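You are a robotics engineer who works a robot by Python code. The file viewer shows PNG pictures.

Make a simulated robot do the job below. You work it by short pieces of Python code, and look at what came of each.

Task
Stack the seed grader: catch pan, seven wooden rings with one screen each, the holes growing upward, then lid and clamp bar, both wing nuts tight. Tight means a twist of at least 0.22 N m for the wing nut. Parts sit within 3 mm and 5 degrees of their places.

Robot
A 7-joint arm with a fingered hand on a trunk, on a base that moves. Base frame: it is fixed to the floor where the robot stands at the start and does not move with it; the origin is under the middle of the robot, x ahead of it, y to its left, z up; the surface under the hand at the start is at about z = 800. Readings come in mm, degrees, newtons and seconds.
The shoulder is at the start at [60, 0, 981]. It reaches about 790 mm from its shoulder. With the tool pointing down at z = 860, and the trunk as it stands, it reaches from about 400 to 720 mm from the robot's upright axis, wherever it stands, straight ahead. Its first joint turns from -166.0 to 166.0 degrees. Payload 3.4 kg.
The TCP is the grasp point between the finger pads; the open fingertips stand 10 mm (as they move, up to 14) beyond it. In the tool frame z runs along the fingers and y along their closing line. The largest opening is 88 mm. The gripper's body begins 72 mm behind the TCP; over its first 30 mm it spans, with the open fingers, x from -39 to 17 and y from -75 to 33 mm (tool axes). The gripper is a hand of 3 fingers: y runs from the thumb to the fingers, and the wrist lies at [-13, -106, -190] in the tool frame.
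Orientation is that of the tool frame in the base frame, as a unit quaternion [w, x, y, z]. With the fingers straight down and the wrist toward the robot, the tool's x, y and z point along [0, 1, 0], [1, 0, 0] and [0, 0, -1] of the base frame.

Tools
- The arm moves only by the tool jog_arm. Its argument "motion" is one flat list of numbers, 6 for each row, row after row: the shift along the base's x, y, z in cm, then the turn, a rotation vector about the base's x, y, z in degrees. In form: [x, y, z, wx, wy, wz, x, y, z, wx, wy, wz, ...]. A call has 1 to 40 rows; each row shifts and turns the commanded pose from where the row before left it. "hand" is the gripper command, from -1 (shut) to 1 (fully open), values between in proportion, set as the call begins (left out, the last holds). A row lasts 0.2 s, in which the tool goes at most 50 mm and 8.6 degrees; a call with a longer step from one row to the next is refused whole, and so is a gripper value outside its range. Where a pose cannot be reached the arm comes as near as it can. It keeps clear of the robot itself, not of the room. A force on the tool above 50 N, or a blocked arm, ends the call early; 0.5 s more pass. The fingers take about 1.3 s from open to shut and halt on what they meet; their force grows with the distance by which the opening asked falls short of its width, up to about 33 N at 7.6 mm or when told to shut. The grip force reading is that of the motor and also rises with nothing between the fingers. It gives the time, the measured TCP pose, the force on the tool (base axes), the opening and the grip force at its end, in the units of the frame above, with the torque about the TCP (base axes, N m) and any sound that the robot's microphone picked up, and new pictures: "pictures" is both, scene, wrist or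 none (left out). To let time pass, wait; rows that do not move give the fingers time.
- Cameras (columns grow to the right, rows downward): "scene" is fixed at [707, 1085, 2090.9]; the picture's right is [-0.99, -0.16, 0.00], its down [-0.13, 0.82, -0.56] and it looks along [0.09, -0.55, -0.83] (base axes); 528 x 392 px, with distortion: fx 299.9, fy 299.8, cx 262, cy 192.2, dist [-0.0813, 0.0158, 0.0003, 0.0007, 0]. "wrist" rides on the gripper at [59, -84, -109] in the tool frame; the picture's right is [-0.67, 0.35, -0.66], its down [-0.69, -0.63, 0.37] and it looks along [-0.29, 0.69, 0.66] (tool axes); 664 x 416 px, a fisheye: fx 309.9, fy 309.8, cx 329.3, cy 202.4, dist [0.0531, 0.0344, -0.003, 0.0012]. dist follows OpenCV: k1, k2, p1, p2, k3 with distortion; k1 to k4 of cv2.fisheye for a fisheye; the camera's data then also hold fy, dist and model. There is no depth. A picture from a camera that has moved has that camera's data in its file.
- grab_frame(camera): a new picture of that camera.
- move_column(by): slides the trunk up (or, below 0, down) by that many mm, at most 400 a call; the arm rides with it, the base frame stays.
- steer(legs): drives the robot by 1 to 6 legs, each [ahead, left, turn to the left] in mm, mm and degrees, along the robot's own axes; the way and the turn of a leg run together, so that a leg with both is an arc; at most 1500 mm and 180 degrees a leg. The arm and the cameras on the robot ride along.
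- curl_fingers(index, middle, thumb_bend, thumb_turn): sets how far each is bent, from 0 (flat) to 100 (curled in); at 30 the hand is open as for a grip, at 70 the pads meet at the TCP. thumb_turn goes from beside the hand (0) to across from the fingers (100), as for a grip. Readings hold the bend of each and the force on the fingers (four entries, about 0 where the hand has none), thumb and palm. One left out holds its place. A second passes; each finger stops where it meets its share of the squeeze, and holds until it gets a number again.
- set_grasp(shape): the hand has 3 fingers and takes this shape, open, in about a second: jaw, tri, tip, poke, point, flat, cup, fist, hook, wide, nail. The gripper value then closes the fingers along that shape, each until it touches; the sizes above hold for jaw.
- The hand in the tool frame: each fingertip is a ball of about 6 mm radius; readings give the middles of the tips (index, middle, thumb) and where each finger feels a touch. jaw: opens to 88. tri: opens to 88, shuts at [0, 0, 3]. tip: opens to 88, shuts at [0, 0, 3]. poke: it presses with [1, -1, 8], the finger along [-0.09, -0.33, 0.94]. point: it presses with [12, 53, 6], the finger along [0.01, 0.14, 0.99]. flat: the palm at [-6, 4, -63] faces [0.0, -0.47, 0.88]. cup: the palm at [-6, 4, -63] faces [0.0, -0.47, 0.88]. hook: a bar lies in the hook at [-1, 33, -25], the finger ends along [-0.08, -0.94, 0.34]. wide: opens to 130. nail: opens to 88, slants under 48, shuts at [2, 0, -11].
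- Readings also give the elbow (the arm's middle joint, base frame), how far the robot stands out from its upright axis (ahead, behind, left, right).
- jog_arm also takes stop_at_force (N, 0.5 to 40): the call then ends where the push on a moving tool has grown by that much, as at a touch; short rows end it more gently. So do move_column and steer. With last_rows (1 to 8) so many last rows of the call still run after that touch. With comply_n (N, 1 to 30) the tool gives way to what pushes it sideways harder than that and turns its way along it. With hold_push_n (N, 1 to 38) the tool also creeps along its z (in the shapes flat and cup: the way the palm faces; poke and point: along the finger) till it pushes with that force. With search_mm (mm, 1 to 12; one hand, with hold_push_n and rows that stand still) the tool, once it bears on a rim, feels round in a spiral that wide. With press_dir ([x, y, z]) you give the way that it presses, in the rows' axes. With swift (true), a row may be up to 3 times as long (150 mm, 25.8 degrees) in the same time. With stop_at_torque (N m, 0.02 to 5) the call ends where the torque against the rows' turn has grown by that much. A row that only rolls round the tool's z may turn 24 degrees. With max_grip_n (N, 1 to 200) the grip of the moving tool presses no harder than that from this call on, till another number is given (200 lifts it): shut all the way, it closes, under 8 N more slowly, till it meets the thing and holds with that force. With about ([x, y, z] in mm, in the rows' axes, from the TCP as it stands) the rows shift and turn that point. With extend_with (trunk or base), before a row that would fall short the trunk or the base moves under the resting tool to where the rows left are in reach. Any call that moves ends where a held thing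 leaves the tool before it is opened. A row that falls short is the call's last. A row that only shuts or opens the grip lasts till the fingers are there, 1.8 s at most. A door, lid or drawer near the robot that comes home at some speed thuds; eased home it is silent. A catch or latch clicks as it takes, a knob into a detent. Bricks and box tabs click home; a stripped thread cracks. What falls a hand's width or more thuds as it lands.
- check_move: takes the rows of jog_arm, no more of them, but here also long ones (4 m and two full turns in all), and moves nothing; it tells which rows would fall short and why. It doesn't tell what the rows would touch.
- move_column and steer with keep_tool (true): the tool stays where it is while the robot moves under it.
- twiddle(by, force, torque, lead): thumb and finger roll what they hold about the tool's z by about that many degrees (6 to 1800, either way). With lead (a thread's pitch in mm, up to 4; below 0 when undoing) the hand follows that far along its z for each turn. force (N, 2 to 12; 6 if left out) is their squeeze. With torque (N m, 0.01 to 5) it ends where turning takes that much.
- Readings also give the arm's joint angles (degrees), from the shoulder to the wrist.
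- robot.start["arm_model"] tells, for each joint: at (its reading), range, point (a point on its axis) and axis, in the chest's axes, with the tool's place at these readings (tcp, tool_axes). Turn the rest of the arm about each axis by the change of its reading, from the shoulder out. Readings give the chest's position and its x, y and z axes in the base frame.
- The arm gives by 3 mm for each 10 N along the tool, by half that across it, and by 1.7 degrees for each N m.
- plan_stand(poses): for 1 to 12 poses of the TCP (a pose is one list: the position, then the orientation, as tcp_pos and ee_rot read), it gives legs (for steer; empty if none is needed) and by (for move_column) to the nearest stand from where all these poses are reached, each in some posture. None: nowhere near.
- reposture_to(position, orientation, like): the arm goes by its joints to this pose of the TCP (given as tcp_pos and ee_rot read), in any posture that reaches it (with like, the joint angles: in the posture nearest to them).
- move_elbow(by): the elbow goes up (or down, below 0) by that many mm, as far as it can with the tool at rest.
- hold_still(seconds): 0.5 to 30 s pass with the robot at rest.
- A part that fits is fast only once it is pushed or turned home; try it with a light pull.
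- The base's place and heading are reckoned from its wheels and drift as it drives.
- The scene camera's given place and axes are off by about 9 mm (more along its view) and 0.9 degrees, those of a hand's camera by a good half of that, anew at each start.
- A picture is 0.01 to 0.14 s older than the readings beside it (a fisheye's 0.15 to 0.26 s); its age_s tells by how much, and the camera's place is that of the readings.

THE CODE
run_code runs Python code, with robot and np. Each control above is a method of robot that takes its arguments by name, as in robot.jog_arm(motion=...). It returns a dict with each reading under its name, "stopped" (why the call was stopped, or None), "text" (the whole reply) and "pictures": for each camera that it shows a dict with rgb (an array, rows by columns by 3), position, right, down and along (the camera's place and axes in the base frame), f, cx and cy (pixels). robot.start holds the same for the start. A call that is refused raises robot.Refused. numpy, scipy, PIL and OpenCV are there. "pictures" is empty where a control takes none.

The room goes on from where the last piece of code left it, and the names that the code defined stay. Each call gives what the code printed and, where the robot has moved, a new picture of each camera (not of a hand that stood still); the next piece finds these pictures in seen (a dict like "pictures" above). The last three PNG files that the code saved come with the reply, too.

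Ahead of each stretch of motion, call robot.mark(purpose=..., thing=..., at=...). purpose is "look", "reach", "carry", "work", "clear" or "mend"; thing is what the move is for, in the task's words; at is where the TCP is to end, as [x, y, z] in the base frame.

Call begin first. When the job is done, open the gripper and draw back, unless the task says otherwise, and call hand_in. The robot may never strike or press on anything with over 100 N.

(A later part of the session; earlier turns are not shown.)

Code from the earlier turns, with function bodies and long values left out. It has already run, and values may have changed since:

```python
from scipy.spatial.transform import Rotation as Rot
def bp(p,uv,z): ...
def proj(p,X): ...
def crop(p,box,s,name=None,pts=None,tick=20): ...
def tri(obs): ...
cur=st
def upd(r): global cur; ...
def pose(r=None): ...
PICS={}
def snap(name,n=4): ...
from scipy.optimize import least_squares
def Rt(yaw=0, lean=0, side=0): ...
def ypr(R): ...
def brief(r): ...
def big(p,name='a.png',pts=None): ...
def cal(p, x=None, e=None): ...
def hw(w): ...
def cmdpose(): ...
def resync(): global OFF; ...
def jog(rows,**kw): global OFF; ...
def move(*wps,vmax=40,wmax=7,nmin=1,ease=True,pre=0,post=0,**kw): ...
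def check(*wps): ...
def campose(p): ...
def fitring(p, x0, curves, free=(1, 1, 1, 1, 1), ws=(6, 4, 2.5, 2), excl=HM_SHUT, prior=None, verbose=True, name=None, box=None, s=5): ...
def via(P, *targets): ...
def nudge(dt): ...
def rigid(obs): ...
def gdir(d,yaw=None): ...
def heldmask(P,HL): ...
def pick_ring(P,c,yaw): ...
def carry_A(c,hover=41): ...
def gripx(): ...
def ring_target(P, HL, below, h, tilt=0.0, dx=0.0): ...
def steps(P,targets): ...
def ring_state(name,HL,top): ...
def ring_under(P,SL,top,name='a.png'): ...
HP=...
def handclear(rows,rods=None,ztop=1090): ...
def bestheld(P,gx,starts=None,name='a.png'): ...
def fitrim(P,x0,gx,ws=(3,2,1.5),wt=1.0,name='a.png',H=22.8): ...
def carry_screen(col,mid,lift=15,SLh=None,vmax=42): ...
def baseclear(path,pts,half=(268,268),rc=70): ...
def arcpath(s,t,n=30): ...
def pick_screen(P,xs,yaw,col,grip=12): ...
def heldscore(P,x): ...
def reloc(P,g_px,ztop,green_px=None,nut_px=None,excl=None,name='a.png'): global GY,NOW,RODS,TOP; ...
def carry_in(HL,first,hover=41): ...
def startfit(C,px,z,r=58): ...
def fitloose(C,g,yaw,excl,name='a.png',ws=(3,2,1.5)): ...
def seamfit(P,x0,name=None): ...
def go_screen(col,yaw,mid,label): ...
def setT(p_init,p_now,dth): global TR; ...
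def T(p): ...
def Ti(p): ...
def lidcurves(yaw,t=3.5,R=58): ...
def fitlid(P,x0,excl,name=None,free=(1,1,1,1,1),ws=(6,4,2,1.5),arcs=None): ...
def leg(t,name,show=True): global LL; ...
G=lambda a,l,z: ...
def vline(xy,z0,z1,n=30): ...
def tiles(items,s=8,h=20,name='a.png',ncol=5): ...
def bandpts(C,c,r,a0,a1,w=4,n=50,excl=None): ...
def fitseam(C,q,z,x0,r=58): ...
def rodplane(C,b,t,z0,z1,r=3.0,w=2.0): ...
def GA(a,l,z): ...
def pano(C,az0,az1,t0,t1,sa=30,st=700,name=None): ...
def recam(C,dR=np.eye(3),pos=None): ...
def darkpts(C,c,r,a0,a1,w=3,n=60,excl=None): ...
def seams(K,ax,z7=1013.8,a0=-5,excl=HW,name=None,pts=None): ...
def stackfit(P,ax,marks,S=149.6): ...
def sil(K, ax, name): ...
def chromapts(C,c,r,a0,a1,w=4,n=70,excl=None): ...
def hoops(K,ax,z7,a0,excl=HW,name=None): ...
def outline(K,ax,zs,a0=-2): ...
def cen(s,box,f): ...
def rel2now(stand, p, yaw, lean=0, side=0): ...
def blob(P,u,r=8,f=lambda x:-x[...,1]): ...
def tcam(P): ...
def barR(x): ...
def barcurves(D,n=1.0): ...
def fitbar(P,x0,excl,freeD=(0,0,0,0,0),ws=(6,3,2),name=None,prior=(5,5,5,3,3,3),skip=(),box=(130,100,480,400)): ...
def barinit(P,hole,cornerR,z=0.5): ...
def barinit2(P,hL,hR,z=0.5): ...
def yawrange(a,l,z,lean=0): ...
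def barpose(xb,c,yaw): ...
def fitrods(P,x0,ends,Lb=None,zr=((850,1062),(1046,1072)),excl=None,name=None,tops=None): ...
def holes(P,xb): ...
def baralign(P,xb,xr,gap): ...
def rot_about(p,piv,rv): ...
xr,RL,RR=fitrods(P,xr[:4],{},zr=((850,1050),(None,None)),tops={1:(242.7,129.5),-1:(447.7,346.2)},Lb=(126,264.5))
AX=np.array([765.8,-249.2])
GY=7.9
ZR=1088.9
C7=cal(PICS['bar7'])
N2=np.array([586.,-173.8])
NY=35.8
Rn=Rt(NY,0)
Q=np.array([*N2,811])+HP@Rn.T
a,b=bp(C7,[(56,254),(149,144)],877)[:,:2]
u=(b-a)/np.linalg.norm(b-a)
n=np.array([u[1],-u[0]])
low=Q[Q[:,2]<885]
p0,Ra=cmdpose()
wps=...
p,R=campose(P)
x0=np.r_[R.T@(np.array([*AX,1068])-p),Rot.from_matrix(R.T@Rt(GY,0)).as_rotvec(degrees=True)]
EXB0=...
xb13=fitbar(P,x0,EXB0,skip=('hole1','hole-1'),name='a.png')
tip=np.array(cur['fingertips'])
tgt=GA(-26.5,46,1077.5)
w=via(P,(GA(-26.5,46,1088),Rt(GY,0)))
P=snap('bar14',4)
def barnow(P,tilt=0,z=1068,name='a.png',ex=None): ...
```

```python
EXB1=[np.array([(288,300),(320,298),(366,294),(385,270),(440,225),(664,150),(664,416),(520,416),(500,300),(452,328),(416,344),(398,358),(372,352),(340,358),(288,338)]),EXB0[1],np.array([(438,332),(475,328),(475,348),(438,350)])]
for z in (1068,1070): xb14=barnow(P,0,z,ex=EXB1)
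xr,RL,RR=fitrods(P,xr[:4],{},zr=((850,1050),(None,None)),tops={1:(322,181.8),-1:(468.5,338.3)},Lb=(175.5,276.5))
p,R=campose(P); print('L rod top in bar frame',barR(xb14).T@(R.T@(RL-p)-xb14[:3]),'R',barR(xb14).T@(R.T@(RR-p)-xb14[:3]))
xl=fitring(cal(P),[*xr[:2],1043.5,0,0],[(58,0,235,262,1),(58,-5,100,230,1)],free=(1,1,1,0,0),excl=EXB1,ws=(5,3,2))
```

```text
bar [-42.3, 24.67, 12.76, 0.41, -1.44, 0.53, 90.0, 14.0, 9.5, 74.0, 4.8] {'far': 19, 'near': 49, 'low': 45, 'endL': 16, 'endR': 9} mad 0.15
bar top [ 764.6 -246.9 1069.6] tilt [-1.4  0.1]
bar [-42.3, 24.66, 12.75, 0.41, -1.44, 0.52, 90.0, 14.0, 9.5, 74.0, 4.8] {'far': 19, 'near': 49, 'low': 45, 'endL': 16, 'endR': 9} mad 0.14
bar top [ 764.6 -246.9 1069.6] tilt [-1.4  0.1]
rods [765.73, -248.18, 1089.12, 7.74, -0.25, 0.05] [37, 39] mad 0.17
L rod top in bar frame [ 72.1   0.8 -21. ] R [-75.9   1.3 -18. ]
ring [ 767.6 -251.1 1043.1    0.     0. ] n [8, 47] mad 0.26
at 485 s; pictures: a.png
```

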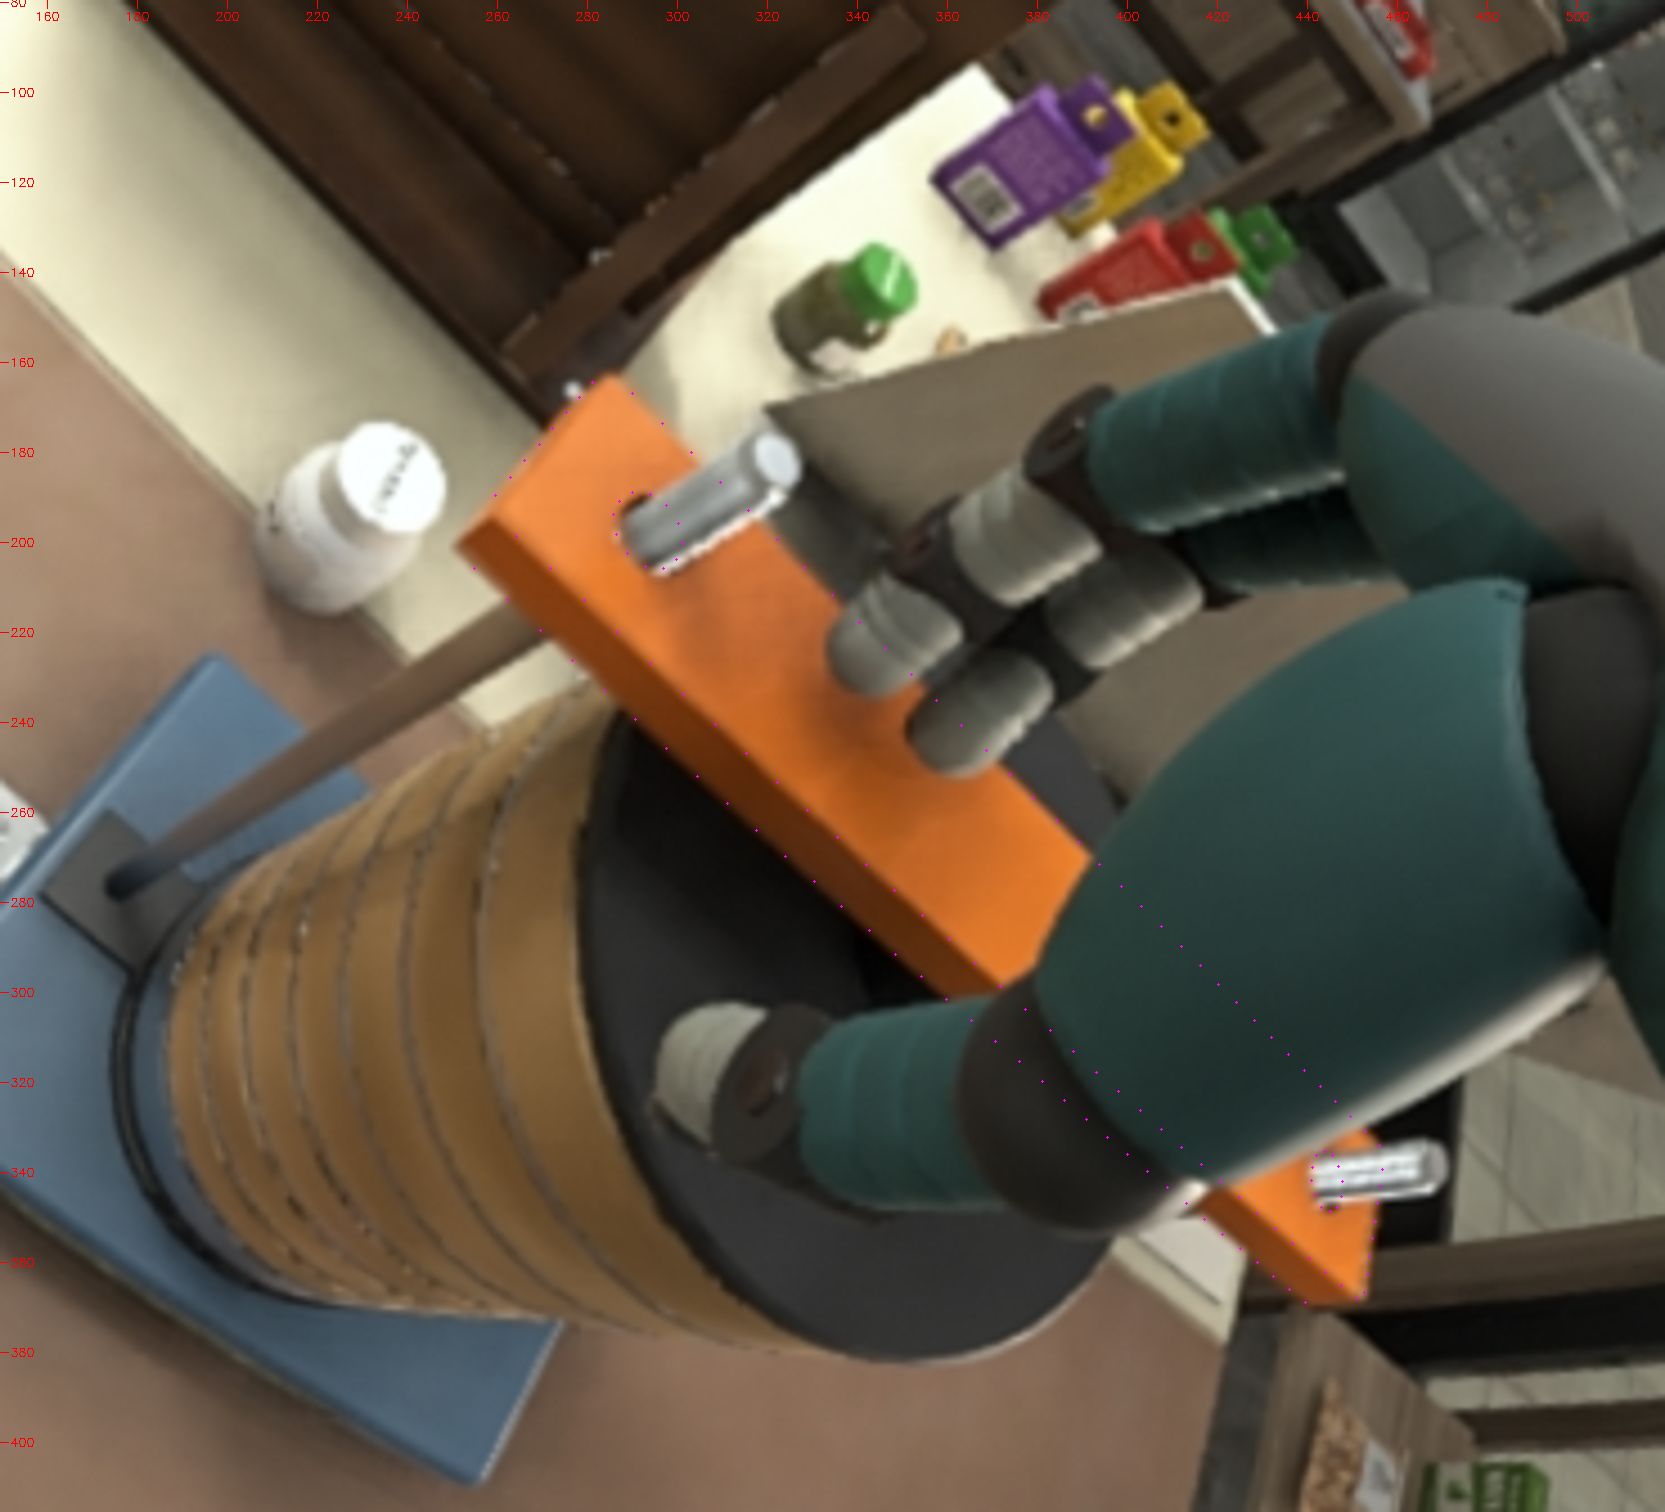

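```python
C=cal(P); n2=bp(C,[blob(P,(51.5,390),5,lambda x:-x[...,1])],812); print(n2)
N2=np.array([586.3,-173.6])
robot.mark(purpose='reach',thing='wing nut',at=[float(N2[0]),float(N2[1]),811])
p0,Ra=cmdpose()
wps=[(p0+gdir([-8,0,10]),Rt(GY+1,0)),(GA(-85,50,1085),Rt(GY+5,0)),(GA(-145,70,1020),Rt(GY+15,0)),(np.array([*N2,915])+[3,-8,0],Rn),(np.array([*N2,843]),Rn)]
check(*wps)
r=move(*wps,vmax=36,post=2,hand=hw(36)); print(r['joint angles'],r['fingertips'])
P=snap('n2a',6); big(P)
```

```text
[ 585.8 -172.2  812. ]
every row is in reach
fingertips at the last pose, as now bent (base frame): [[605.0, -153.0, 840.0], [614.0, -165.0, 840.0], [563.0, -189.0, 841.0]]
t=488.4 p=[ 586.3 -171.8  844.4] ypl=[35.8 -0.1  0.1] F=[-1.1, -0.2, -0.2] T=[-0.03, 0.0, 0.02] w=36.0 g=0.0 stop=None
   meas-cmd [0.  1.8 1.4] rot [0.1 0.1 0. ] ff [0.1, 0.1, 0.1, 0.1, 0.1, 0.0] touch None
[-100.1, -15.1, -83.9, 137.2, -33.5, 9.8, 15.5] [[4.4, 24.1, 2.7], [-8.9, 23.5, 2.8], [0.3, -24.2, 2.1]]
at 488 s; pictures: scene, wrist, a.png
```

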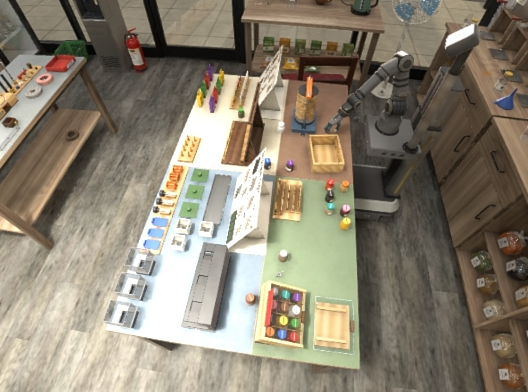

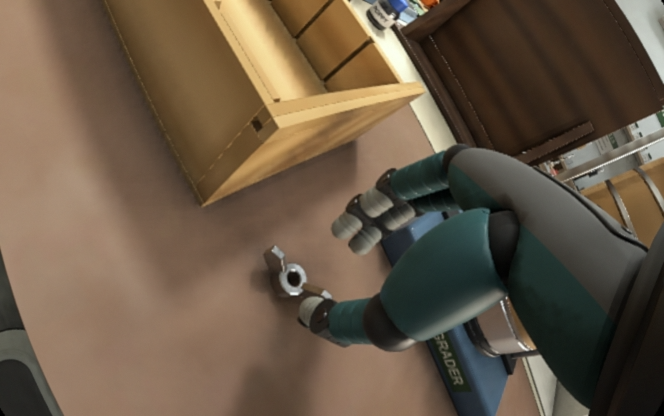

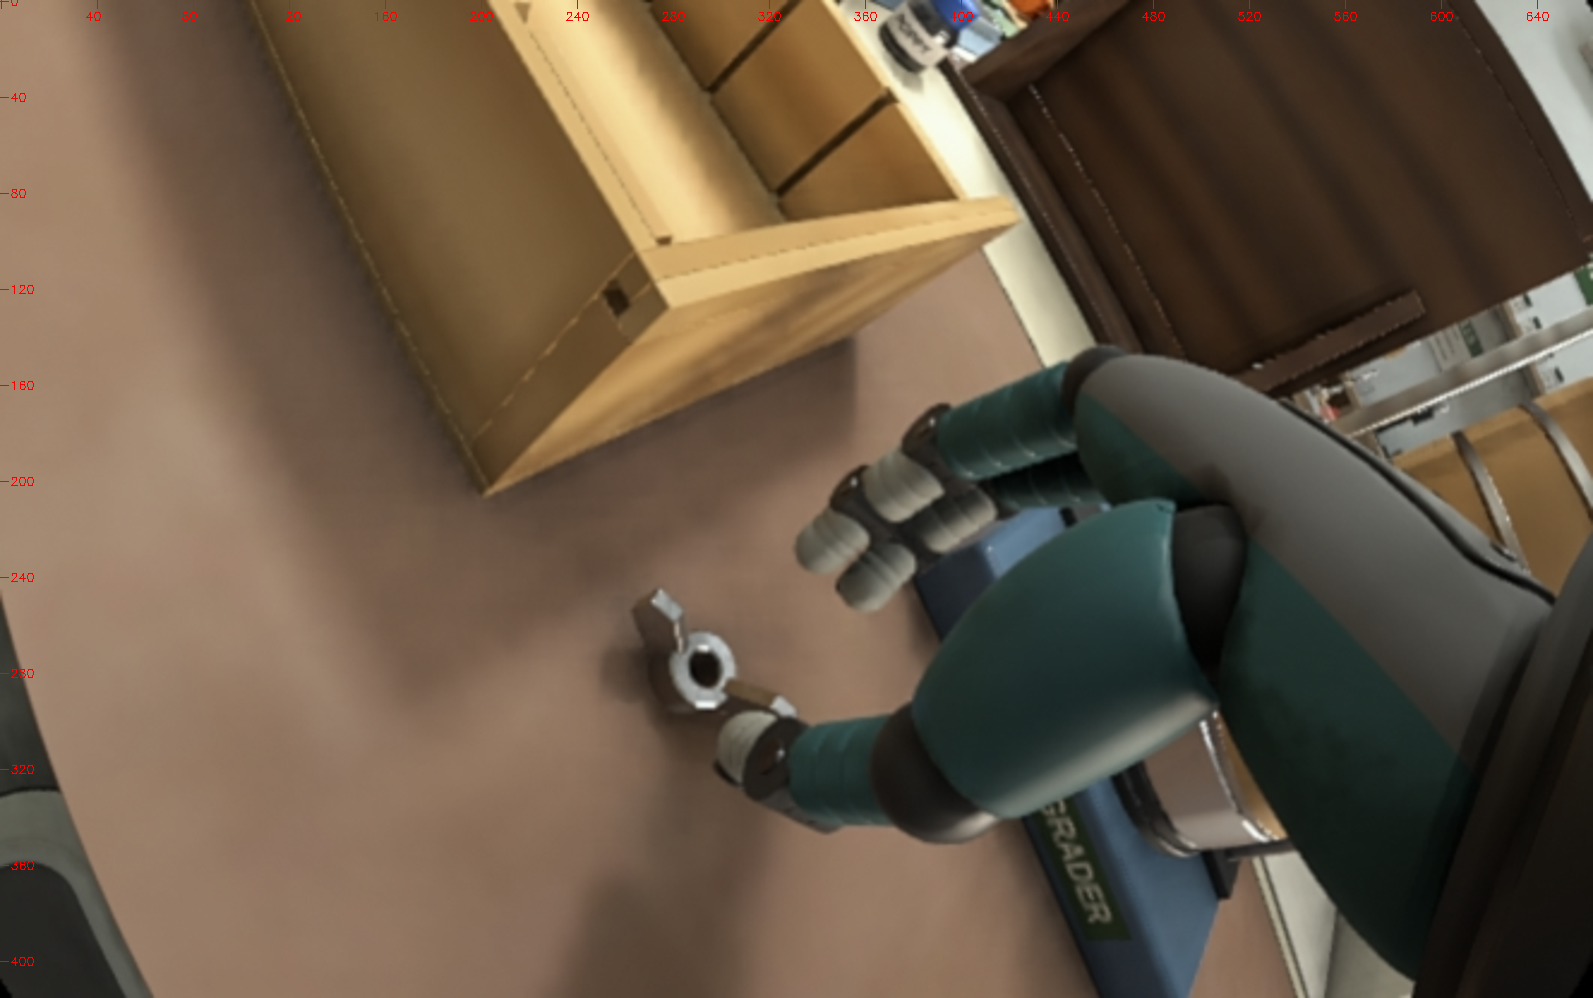

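```python
crop(P,(250,235,345,315),14,'a.png',tick=10)
K=tcam(P); p,R=campose(P); print(p,K['position'])
h=blob(P,(293.3,277.3),9,lambda x:-x[...,1]); print(h)
for z in (30,32,34): print(z,bp(K,[h],z))
print(tri([(cal(P),h),(cal(PICS['bar14']),blob(PICS['bar14'],(51.5,390),5,lambda x:-x[...,1])),(C7,(110.7,281.3))]))
```

```text
[ 586.3 -172.6  845.5] [  63.7  -80.  -102.8]
[293.2 278.3]
30 [ 2.5 -1.8 30. ]
32 [ 1.6 -0.6 32. ]
34 [ 0.7  0.5 34. ]
(array([ 586.4, -172.4,  811.7]), [[0.9, 1.0], [0.7, -0.4], [-1.0, -0.1]])
at 488 s; pictures: a.png
```

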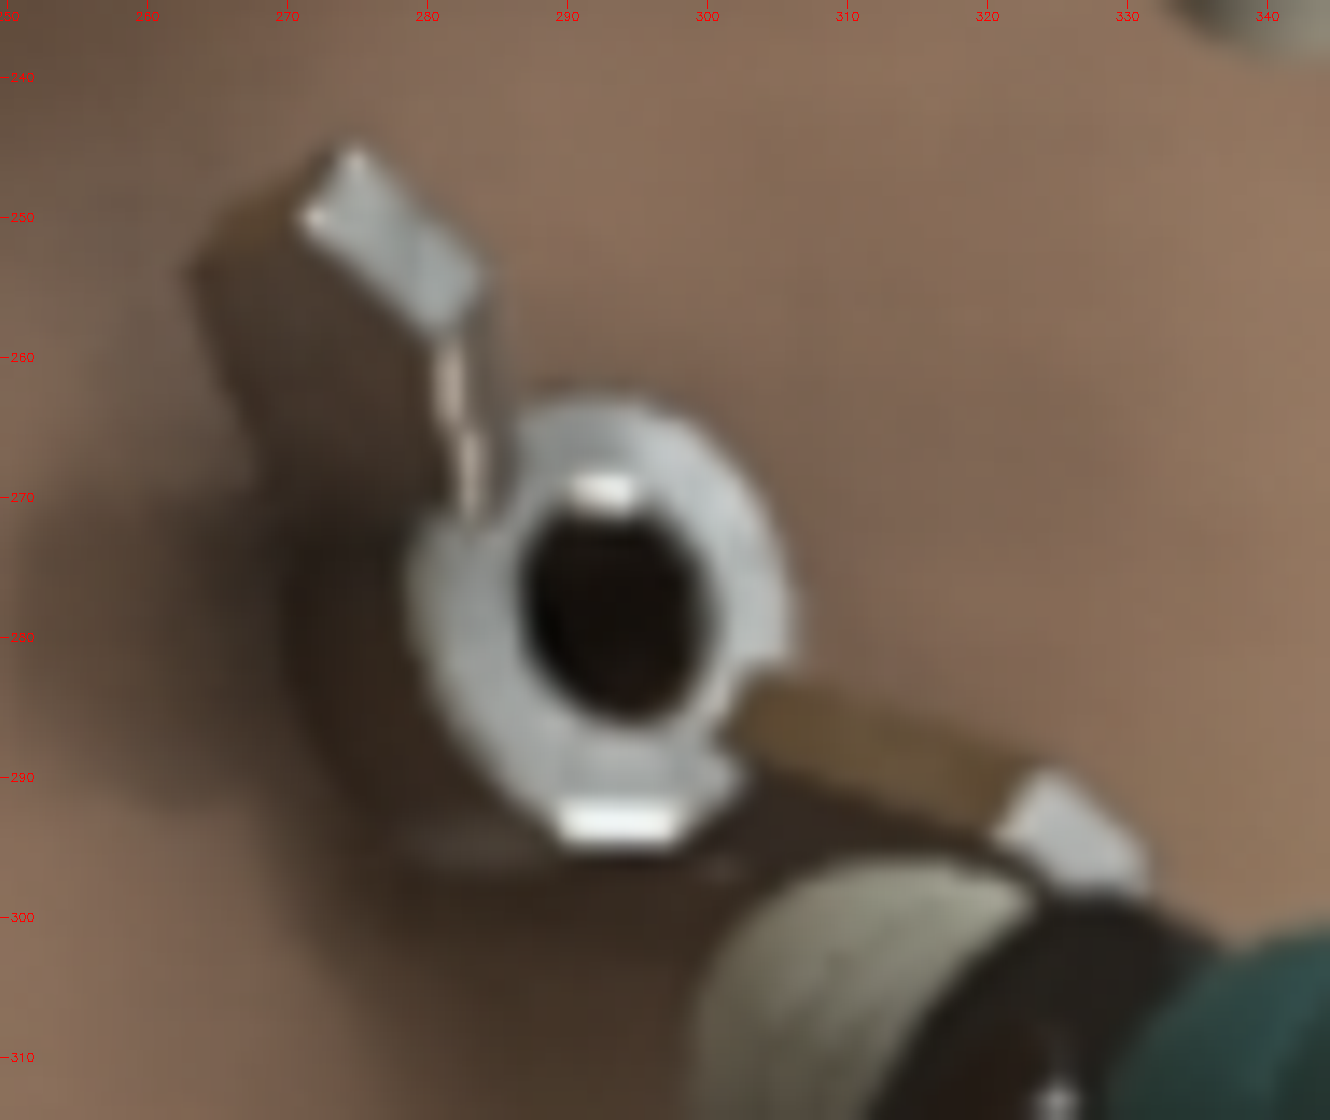

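```python
for z in (23,24.2,25.5): print(z,(bp(K,[(273,247.5),(282.5,256.2),(322.5,292)],z)[:,:2]).round(1).tolist())
r=jog([[0,0,-1.2,0,0,0],[0,0,-1.2,0,0,0],[0,0,-.6,0,0,0],[0,0,-.4,0,0,0],[0]*6,[0]*6],hand=hw(32))
print(r['joint angles'],r['fingertips'])
P=snap('n2b',6); crop(P,(270,190,390,330),9,'a.png',tick=10)
```

```text
23 [[23.4, -0.4], [16.7, -0.4], [-13.1, -0.6]]
24.2 [[23.0, 0.4], [16.3, 0.4], [-13.8, 0.1]]
25.5 [[22.6, 1.2], [15.8, 1.2], [-14.6, 1.0]]
t=489.7 p=[ 584.1 -174.1  809.7] ypl=[35.8 -0.1  0.1] F=[-0.3, -0.1, 0.1] T=[0.02, 0.0, -0.03] w=32.2 g=0.1 stop=None
   meas-cmd [-2.2 -0.5  0.7] rot [0.1 0.1 0. ] ff [0.0, 0.0, 0.0, 0.0, 0.0, 0.0] touch None
[-127.2, -11.9, -113.0, 138.8, -34.8, 1.0, 17.4] [[4.9, 22.0, 3.2], [-9.0, 22.4, 3.3], [0.2, -22.6, 2.8]]
at 490 s; pictures: scene, wrist, a.png
```

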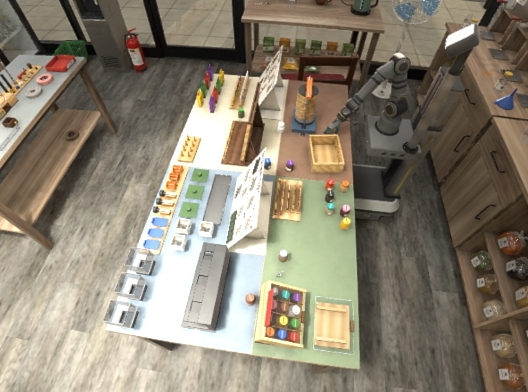

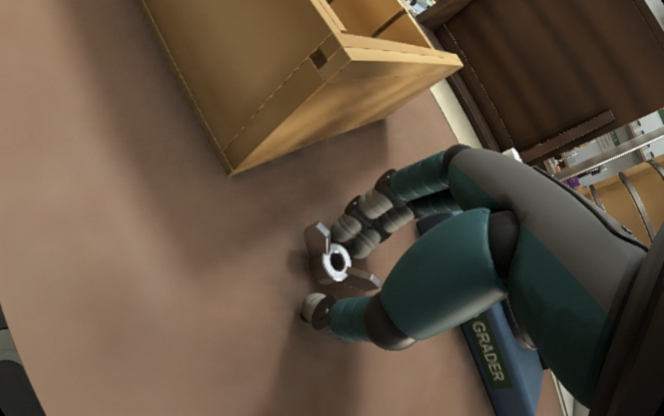

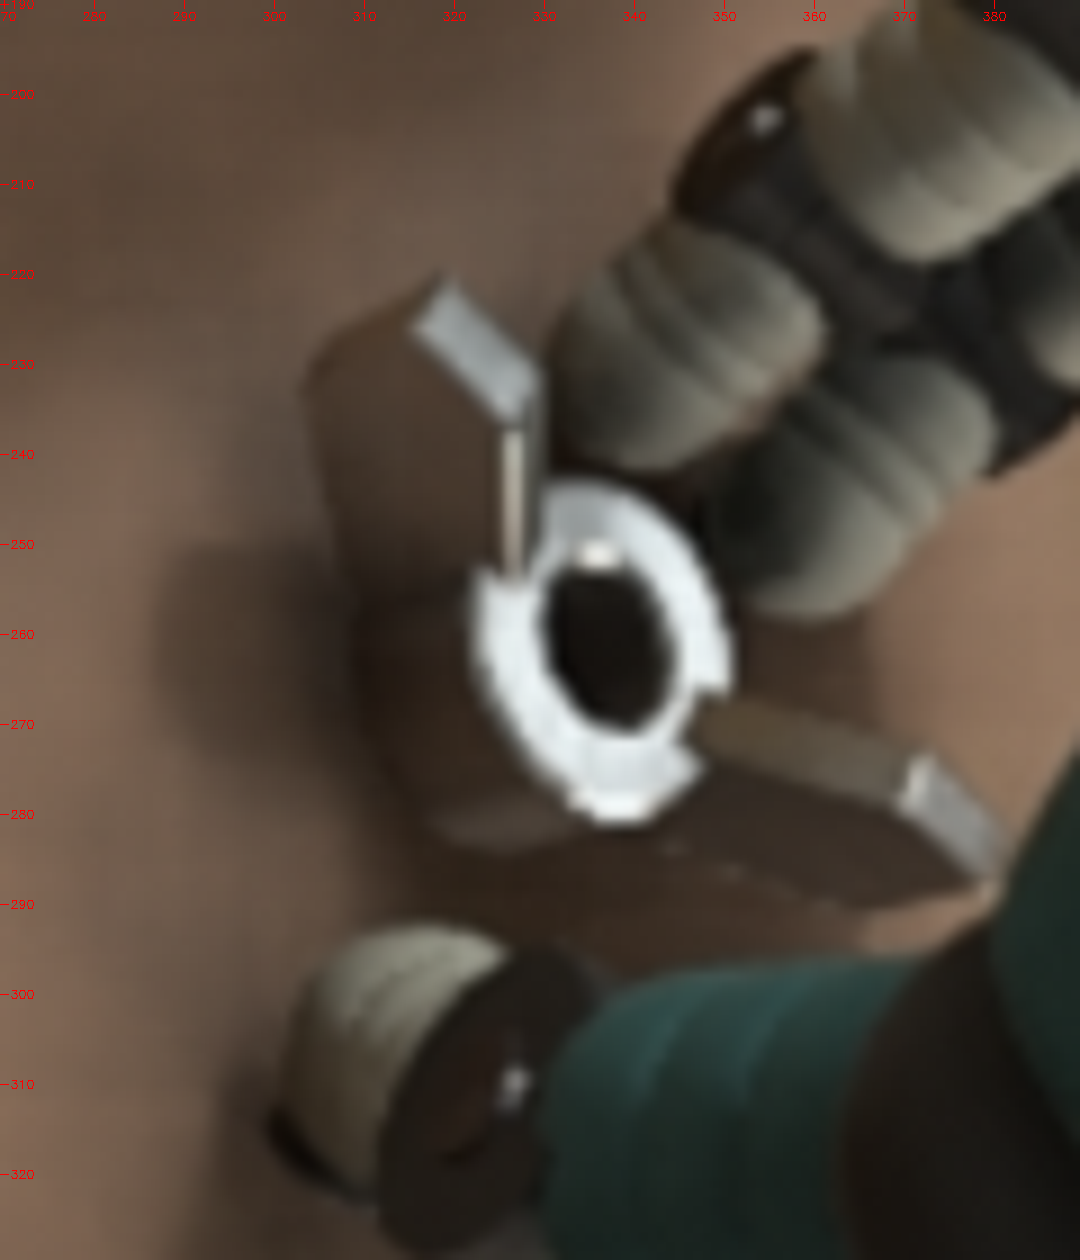

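```python
ND=np.array([15.1,21.9,1.75,9.5,1.5])  # wing top from r, to r, half thickness, height over the hub's top, outer edge's lower end
def nutpts(D=None):
    a,b,t,h,l=ND if D is None else D
    o={'c':[0,0,0]}
    for s,n in ((1,'L'),(-1,'R')):
        o.update({n+'of':[s*b,t,-h],n+'on':[s*b,-t,-h],n+'if':[s*a,t,-h],n+'in':[s*a,-t,-h],n+'ln':[s*b,-t,-l],n+'lf':[s*b,t,-l]})
    return {k:np.array(v,float) for k,v in o.items()}
def fitnut(K,obs,x0,prior=(4,4,2,3,3,10),freeD=False,Rbase=np.eye(3)):
    def f(y):
        M=nutpts(y[6:] if freeD else None); Rn_=barR(y)@Rbase
        o=[(proj(K,Rn_@M[k]+y[:3])-v)*(2 if k=='c' else 1) for k,v in obs.items()]
        o.append((y[:6]-x0)/np.array(prior)*.5); return np.concatenate(o)
    so=least_squares(f,np.r_[x0,ND] if freeD else np.array(x0,float)); print('nut',so.x.round(2).tolist(),'rms',np.sqrt(np.mean(so.fun**2)).round(2)); return so.x
K=tcam(P)
obs={'c':(337,260.7),'Lof':(319,220.8),'Lon':(315,226),'Lif':(329.5,231),'Lin':(326.3,237),'Rif':(372.5,273.3),'Rin':(369,278.7),'Ron':(378,287.5),'Lln':(303,232),'Rln':(365.5,290.8)}
x=fitnut(K,obs,np.array([0.8,2,-1.2,0,0,0]),prior=(4,4,.3,.3,.3,5),freeD=True)
ND=x[6:]
print(np.linalg.norm(bp(K,[(333,242.7),(351,264),(322,262),(338,281)],x[2])[:,:2]-x[:2],axis=1),np.linalg.norm(bp(K,[(334,250.5),(344.7,262),(329.5,259),(338.5,271.3)],x[2])[:,:2]-x[:2],axis=1))
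```

```text
nut [1.68, 2.24, -1.2, 0.01, -0.07, 0.14, 14.92, 21.77, 1.8, 8.71, 0.28] rms 0.29
[8.6 9.2 9.3 9.7] [4.9 5.  4.6 5.1]
at 490 s; pictures: none, as the robot has not moved
```

```python
p,R=cmdpose(); d=R@np.array([1.2,2.0,0])
r=jog([[*(d/10),0,0,0]]+[[0]*6]*5,hand=-1,max_grip_n=12)
print(r['fingertips'],r.get('mean force'))
P=snap('n2c',6); crop(P,(270,190,390,330),9,'a.png',tick=10)
```

```text
t=491.6 p=[ 588.8 -169.9  809.9] ypl=[35.7  0.1  0.1] F=[1.3, -0.3, 3.7] T=[0.03, -0.04, 0.0] w=12.5 g=12.1 stop=None
   meas-cmd [1.6 1.6 0.9] rot [ 0.1 -0.1 -0.1] ff [11.2, 2.3, 0.0, 0.0, 9.8, 0.0] touch [[6.1, 10.9, 5.1], [-6.3, 7.2, 3.5], [-0.1, -7.9, 2.3]]
[[6.0, 13.4, 2.4], [-8.6, 8.4, 3.4], [-0.3, -12.1, 1.5]] [1.54, 0.41, 4.69]
at 492 s; pictures: scene, wrist, a.png
```

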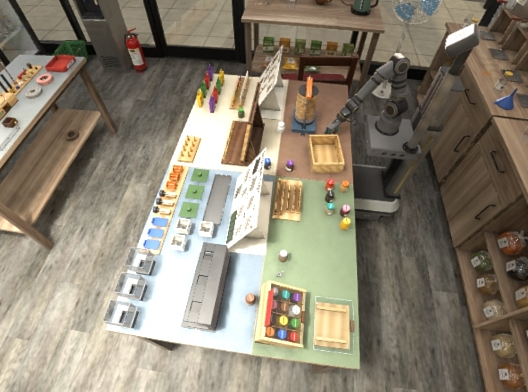

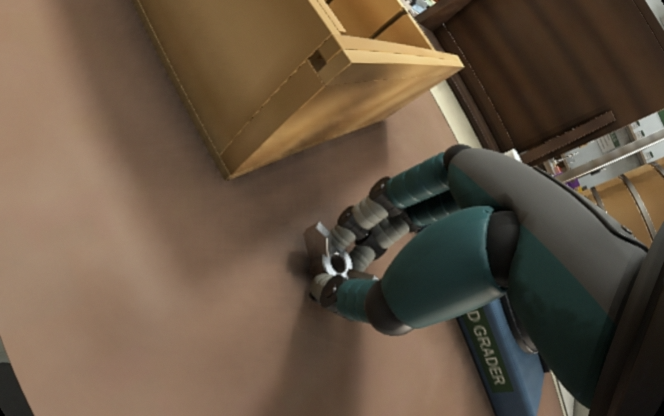

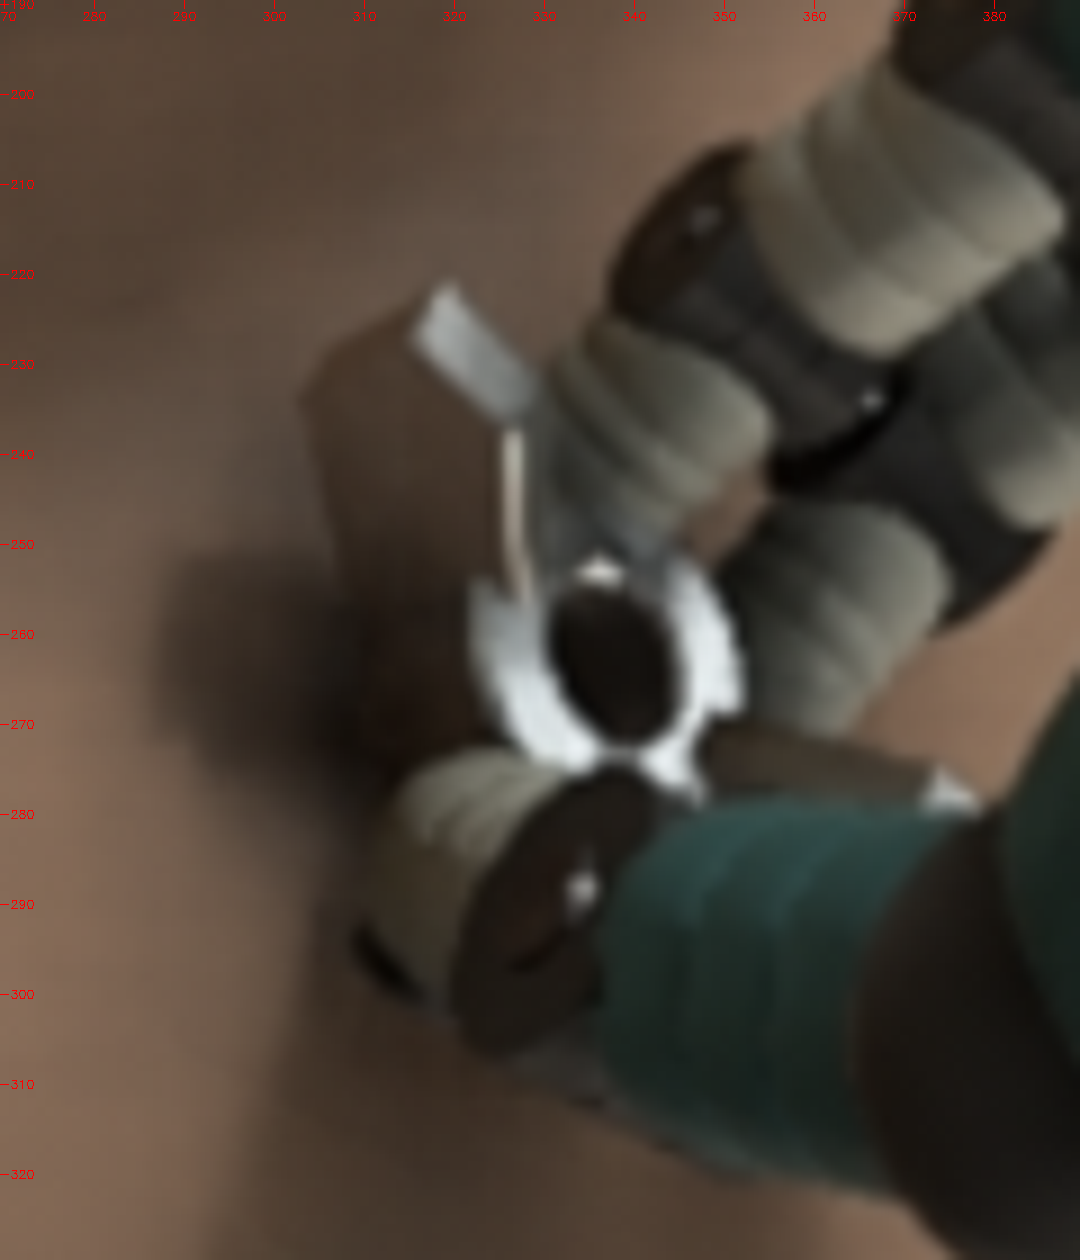

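```python
RRod=GA(0,-74,ZR); LRod=GA(0,74,ZR)
robot.mark(purpose='carry',thing='wing nut',at=[float(v) for v in LRod+[0,0,8]])
r=jog([[0,0,.4,0,0,0],[0,0,.8,0,0,0],[0,0,.6,0,0,0],[0]*6]); print(r['fingertips'])
P=snap('n2d',6); crop(P,(270,190,390,330),9,'a.png',tick=10)
```

```text
t=493.2 p=[ 586.6 -169.5  827.3] ypl=[35.8 -0.2  0.2] F=[-0.3, 0.6, 0.8] T=[-0.01, 0.0, 0.01] w=12.2 g=12.5 stop=None
   meas-cmd [-0.6  2.   0.3] rot [0.  0.3 0. ] ff [8.2, 2.2, 0.1, 0.0, 10.5, 0.1] touch [[4.2, 8.8, 2.3], [-6.4, 5.2, 2.7], [0.7, -7.7, 1.4]]
[[5.4, 13.3, 3.0], [-10.0, 8.9, 2.6], [-0.3, -12.1, 1.5]]
at 493 s; pictures: scene, wrist, a.png
```

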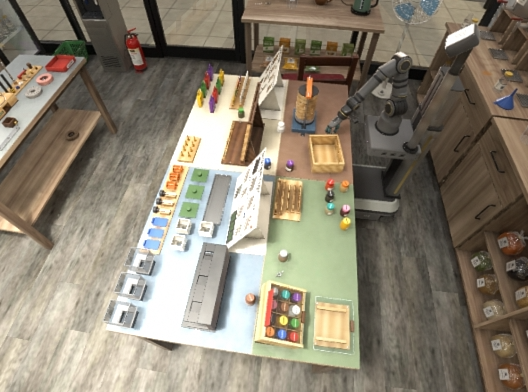

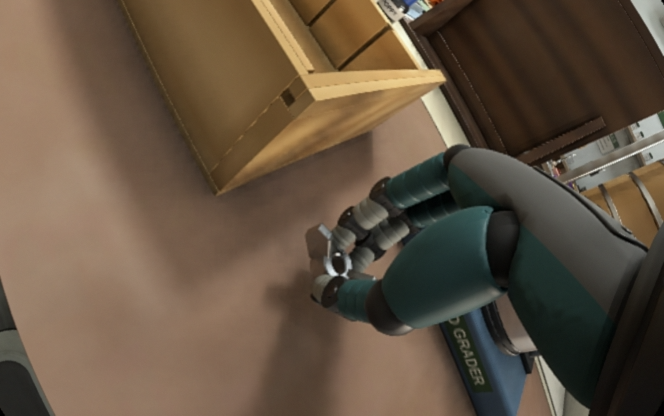

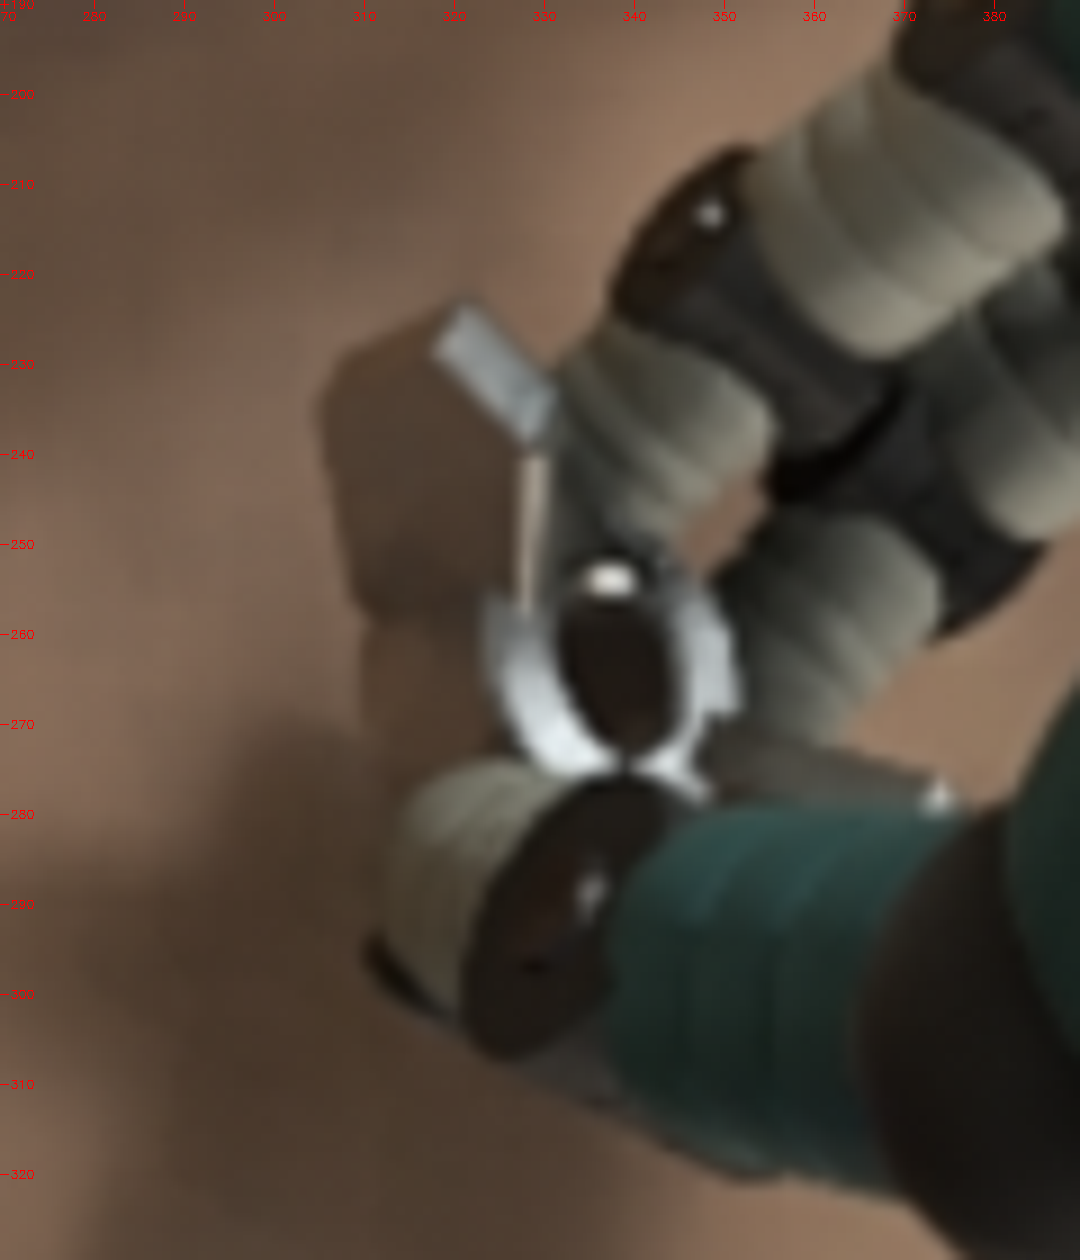

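```python
K=tcam(P)
xn=fitnut(K,{'c':(338.5,263.7),'Lof':(321,222.5),'Lon':(317,228.3),'Lif':(331.7,233),'Lin':(328.3,239.3),'Rif':(374.5,275.5),'Lln':(304.5,234)},np.array([0.5,.5,-1.4,0,0,0]),prior=(3,3,1,3,3,5))
r=upd(robot.move_column(by=130)); brief(r); resync(); print(r['joint angles'],r['chest position'],r['fingertips'])
for Y0 in (90,100,110):
    check((GA(-150,85,1075),Rt(55,0)),(GA(-60,78,1125),Rt(GY+80,0)),(LRod+[0,0,25],Rt(GY+Y0,0)),(LRod+[0,0,6],Rt(GY+Y0,0)),(LRod+[0,0,6],Rt(GY,0)),(LRod+[0,0,6],Rt(GY-Y0+10,0)))
```

```text
nut [1.07, 0.49, -2.65, 2.04, -0.24, 0.71] rms 0.34
t=495.3 p=[ 586.  -170.4  955.8] ypl=[35.8 -0.2  0.2] F=[0.3, 0.3, -0.6] T=[0.02, -0.02, 0.01] w=12.2 g=11.3 stop=None
[-113.0, -12.8, -97.5, 138.0, -32.7, 5.2, 15.4] [199.7, -351.8, 1102.1] [[5.4, 13.3, 3.0], [-10.4, 8.8, 1.5], [-0.3, -12.1, 1.5]]
would fall short: row 33, 34, 35 (row 33: joint 1, 6 at its end (1 is at the shoulder); short by 2.0 mm and 4.0 degrees; another posture of the arm reaches the last pose; with extend_with the robot looks for a place from which the rows are in reach)
fingertips at the last pose, as now bent (base frame): [[765.0, -186.0, 1093.0], [749.0, -187.0, 1094.0], [753.0, -164.0, 1094.0]]
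would fall short: row 11, 36, 37, 38, 39 (row 11: joint 1 at its end (1 is at the shoulder); short by 5.0 mm and 2.0 degrees; another posture of the arm reaches the last pose; with extend_with the robot looks for a place from which the rows are in reach)
fingertips at the last pose, as now bent (base frame): [[763.0, -187.0, 1093.0], [748.0, -185.0, 1094.0], [755.0, -163.0, 1094.0]]
Traceback (most recent call last):
  File "code256", line 5, in <module>
    check((GA(-150,85,1075),Rt(55,0)),(GA(-60,78,1125),Rt(GY+80,0)),(LRod+[0,0,25],Rt(GY+Y0,0)),(LRod+[0,0,6],Rt(GY+Y0,0)),(LRod+[0,0,6],Rt(GY,0)),(LRod+[0,0,6],Rt(GY-Y0+10,0)))
    ~~~~~^^^^^^^^^^^^^^^^^^^^^^^^^^^^^^^^^^^^^^^^^^^^^^^^^^^^^^^^^^^^^^^^^^^^^^^^^^^^^^^^^^^^^^^^^^^^^^^^^^^^^^^^^^^^^^^^^^^^^^^^^^^^^^^^^^^^^^^^^^^^^^^^^^^^^^^^^^^^^^^^^^^^^^^^
  File "code20", line 23, in check
    rows=rows_for(list(wps),start=cmdpose()); r=robot.check_move(motion=[float(x) for x in rows.ravel()]); print(r['text']); return r
                                                ~~~~~~~~~~~~~~~~^^^^^^^^^^^^^^^^^^^^^^^^^^^^^^^^^^^^^^^^^
Refused: motion must be a list of 6 to 240 entries
at 495 s; pictures: scene, wrist
```

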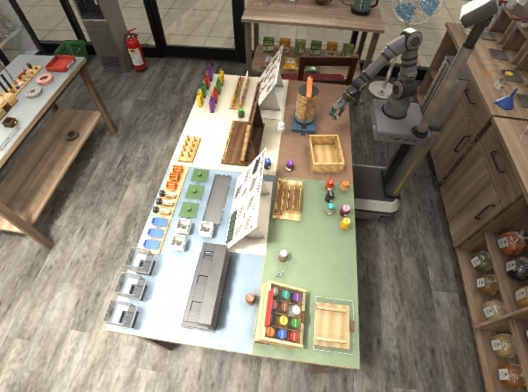

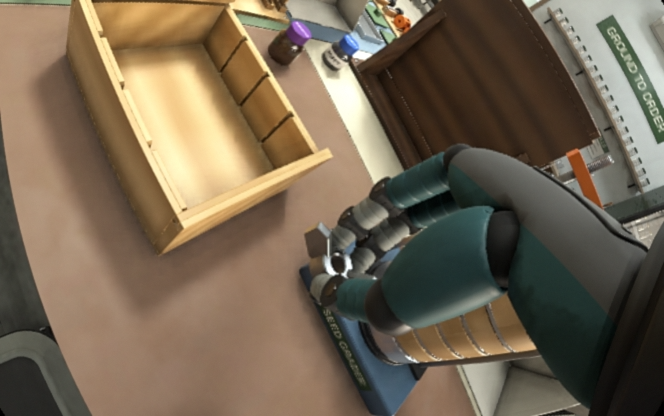

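```python
AM=robot.start['arm_model']; A_at=np.array(AM['at']); A_pt=np.array(AM['point']); A_ax=np.array(AM['axis']); A_rg=np.array(AM['range'])
def fk(q,rd=None,full=False):
    rd=rd or cur; R=np.eye(3); t=np.zeros(3); pts=[]
    for i in range(7):
        Ri=Rot.from_rotvec(A_ax[i]/np.linalg.norm(A_ax[i])*np.radians(q[i]-A_at[i])).as_matrix(); pts.append(R@A_pt[i]+t)
        t=t+R@(A_pt[i]-Ri@A_pt[i]); R=R@Ri
    Cc=np.array(rd['chest axes']).T; c=np.array(rd['chest position'])
    p=c+Cc@(R@np.array(AM['tcp'])+t); Rr=Cc@R@np.array(AM['tool_axes']).T
    return (p,Rr,[c+Cc@x for x in pts]) if full else (p,Rr)
def ik(p,R,like,w=0.002):
    def f(q):
        a,b=fk(q); return np.r_[a-p,Rot.from_matrix(b@R.T).as_rotvec(degrees=True)*3,(q-like)*w]
    return least_squares(f,np.clip(like,A_rg[:,0]+1,A_rg[:,1]-1),bounds=(A_rg[:,0],A_rg[:,1])).x
q0=np.array(cur['joint angles']); print(fk(q0)[0],pose()[0],ypr(fk(q0)[1]))
for tp_,yw in [(GA(-130,80,1125),60),(GA(-90,80,1135),85)]:
  for like in ([0,20,0,100,0,60,0],[-40,20,-30,100,-30,60,0]):
    q1=ik(tp_,Rt(yw,0),np.array(like,float)); print(q1.round(0))
    print('  ',[(gdir(fk(q0+(q1-q0)*s)[0]-[*AX,0],-GY).round(0).tolist(),ypr(fk(q0+(q1-q0)*s)[1]).round(0).tolist()) for s in (.25,.5,.75)])
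```

```text
[ 587.4 -171.9  955.9] [ 586.  -170.4  955.8] [35.9 -0.1  0.2]
[ -3.  -3.  -2. 108.  34.  54. -65.]
   [([-138.0, 62.0, 1007.0], [34.0, -2.0, -6.0]), ([-132.0, 46.0, 1050.0], [37.0, -5.0, -7.0]), ([-132.0, 54.0, 1087.0], [46.0, -5.0, -4.0])]
[-42.  -4. -39. 108.  31.  53. -63.]
   [([-140.0, 65.0, 997.0], [35.0, -3.0, -5.0]), ([-133.0, 50.0, 1037.0], [38.0, -6.0, -5.0]), ([-132.0, 57.0, 1079.0], [47.0, -6.0, -3.0])]
[ 13.  16.  15.  85.  33.  73. -84.]
   [([-116.0, 48.0, 1031.0], [36.0, -3.0, -14.0]), ([-105.0, 37.0, 1071.0], [44.0, -13.0, -16.0]), ([-100.0, 57.0, 1089.0], [63.0, -16.0, -7.0])]
[-13.  16. -17.  85.  42.  76. -88.]
   [([-119.0, 41.0, 1024.0], [35.0, -5.0, -12.0]), ([-109.0, 27.0, 1071.0], [42.0, -13.0, -13.0]), ([-104.0, 49.0, 1099.0], [61.0, -14.0, -5.0])]
at 495 s; pictures: none, as the robot has not moved
```

```python
tp_=GA(-120,82,1128); Rr_=Rt(65,0)
q1=ik(tp_,Rr_,np.array([0,20,0,100,0,60,0.])); print(q1)
print([(gdir(fk(q0+(q1-q0)*s)[0]-[*AX,0],-GY).round(0).tolist()) for s in np.arange(.1,1,.15)])
qq=Rot.from_matrix(Rr_).as_quat(); 
r=upd(robot.reposture_to(position=[float(v) for v in tp_],orientation=[float(qq[3]),*map(float,qq[:3])],like=[float(v) for v in q1])); brief(r); resync(); print(r['joint angles'],r['fingertips'],r['stopped'])
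def check2(*wps):
    p,R=cmdpose(); rows=[]
    for t,Rw in wps:
        rows.append([*((t-p)/10),*Rot.from_matrix(Rw@R.T).as_rotvec(degrees=True)]); p,R=t,Rw
    print(robot.check_move(motion=[float(x) for x in np.ravel(rows)])['text'].split('\n')[0][:300])
for Y0 in (100,110):
    check2((LRod+[0,0,25],Rt(GY+Y0,0)),*[(LRod+[0,0,6],Rt(GY+Y0-10*i,0)) for i in range(24)])
P=snap('n2e',6); big(P)
```

```text
[  0.2   0.9   1.4 103.6  35.7  58.  -70.1]
[[-148.0, 82.0, 979.0], [-133.0, 58.0, 1012.0], [-127.0, 45.0, 1039.0], [-126.0, 43.0, 1062.0], [-125.0, 50.0, 1082.0], [-124.0, 64.0, 1103.0]]
t=498.6 p=[ 635.3 -185.7 1128.4] ypl=[64.8  0.1  0.1] F=[0.2, 0.8, -0.2] T=[0.01, 0.02, -0.01] w=11.6 g=12.1 stop=None
[-32.4, 1.0, -31.9, 103.7, 36.7, 58.3, -70.8] [[5.4, 13.3, 3.0], [-8.6, 8.4, 2.5], [-0.3, -12.1, 1.5]] None
would fall short: row 1, 22, 23, 24, 25 (row 1: the arm is stretched; short by 4.0 mm and 1.0 degrees; no clear posture reaches the last pose from here; it does with the base 200.0 mm ahead and 0.0 to the left; with extend_with the robot looks for a place from which the rows are in reach)
would fall short: row 1, 2, 3, 23, 24, 25 (row 1: the arm is stretched; short by 14.0 mm and 6.0 degrees; no clear posture reaches the last pose from here; it does with the base 100.0 mm ahead and 0.0 to the left; it does with the tool turned by [12.0, -28.0, 0.0] degrees about the base axes; with e
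at 499 s; pictures: scene, wrist, a.png
```

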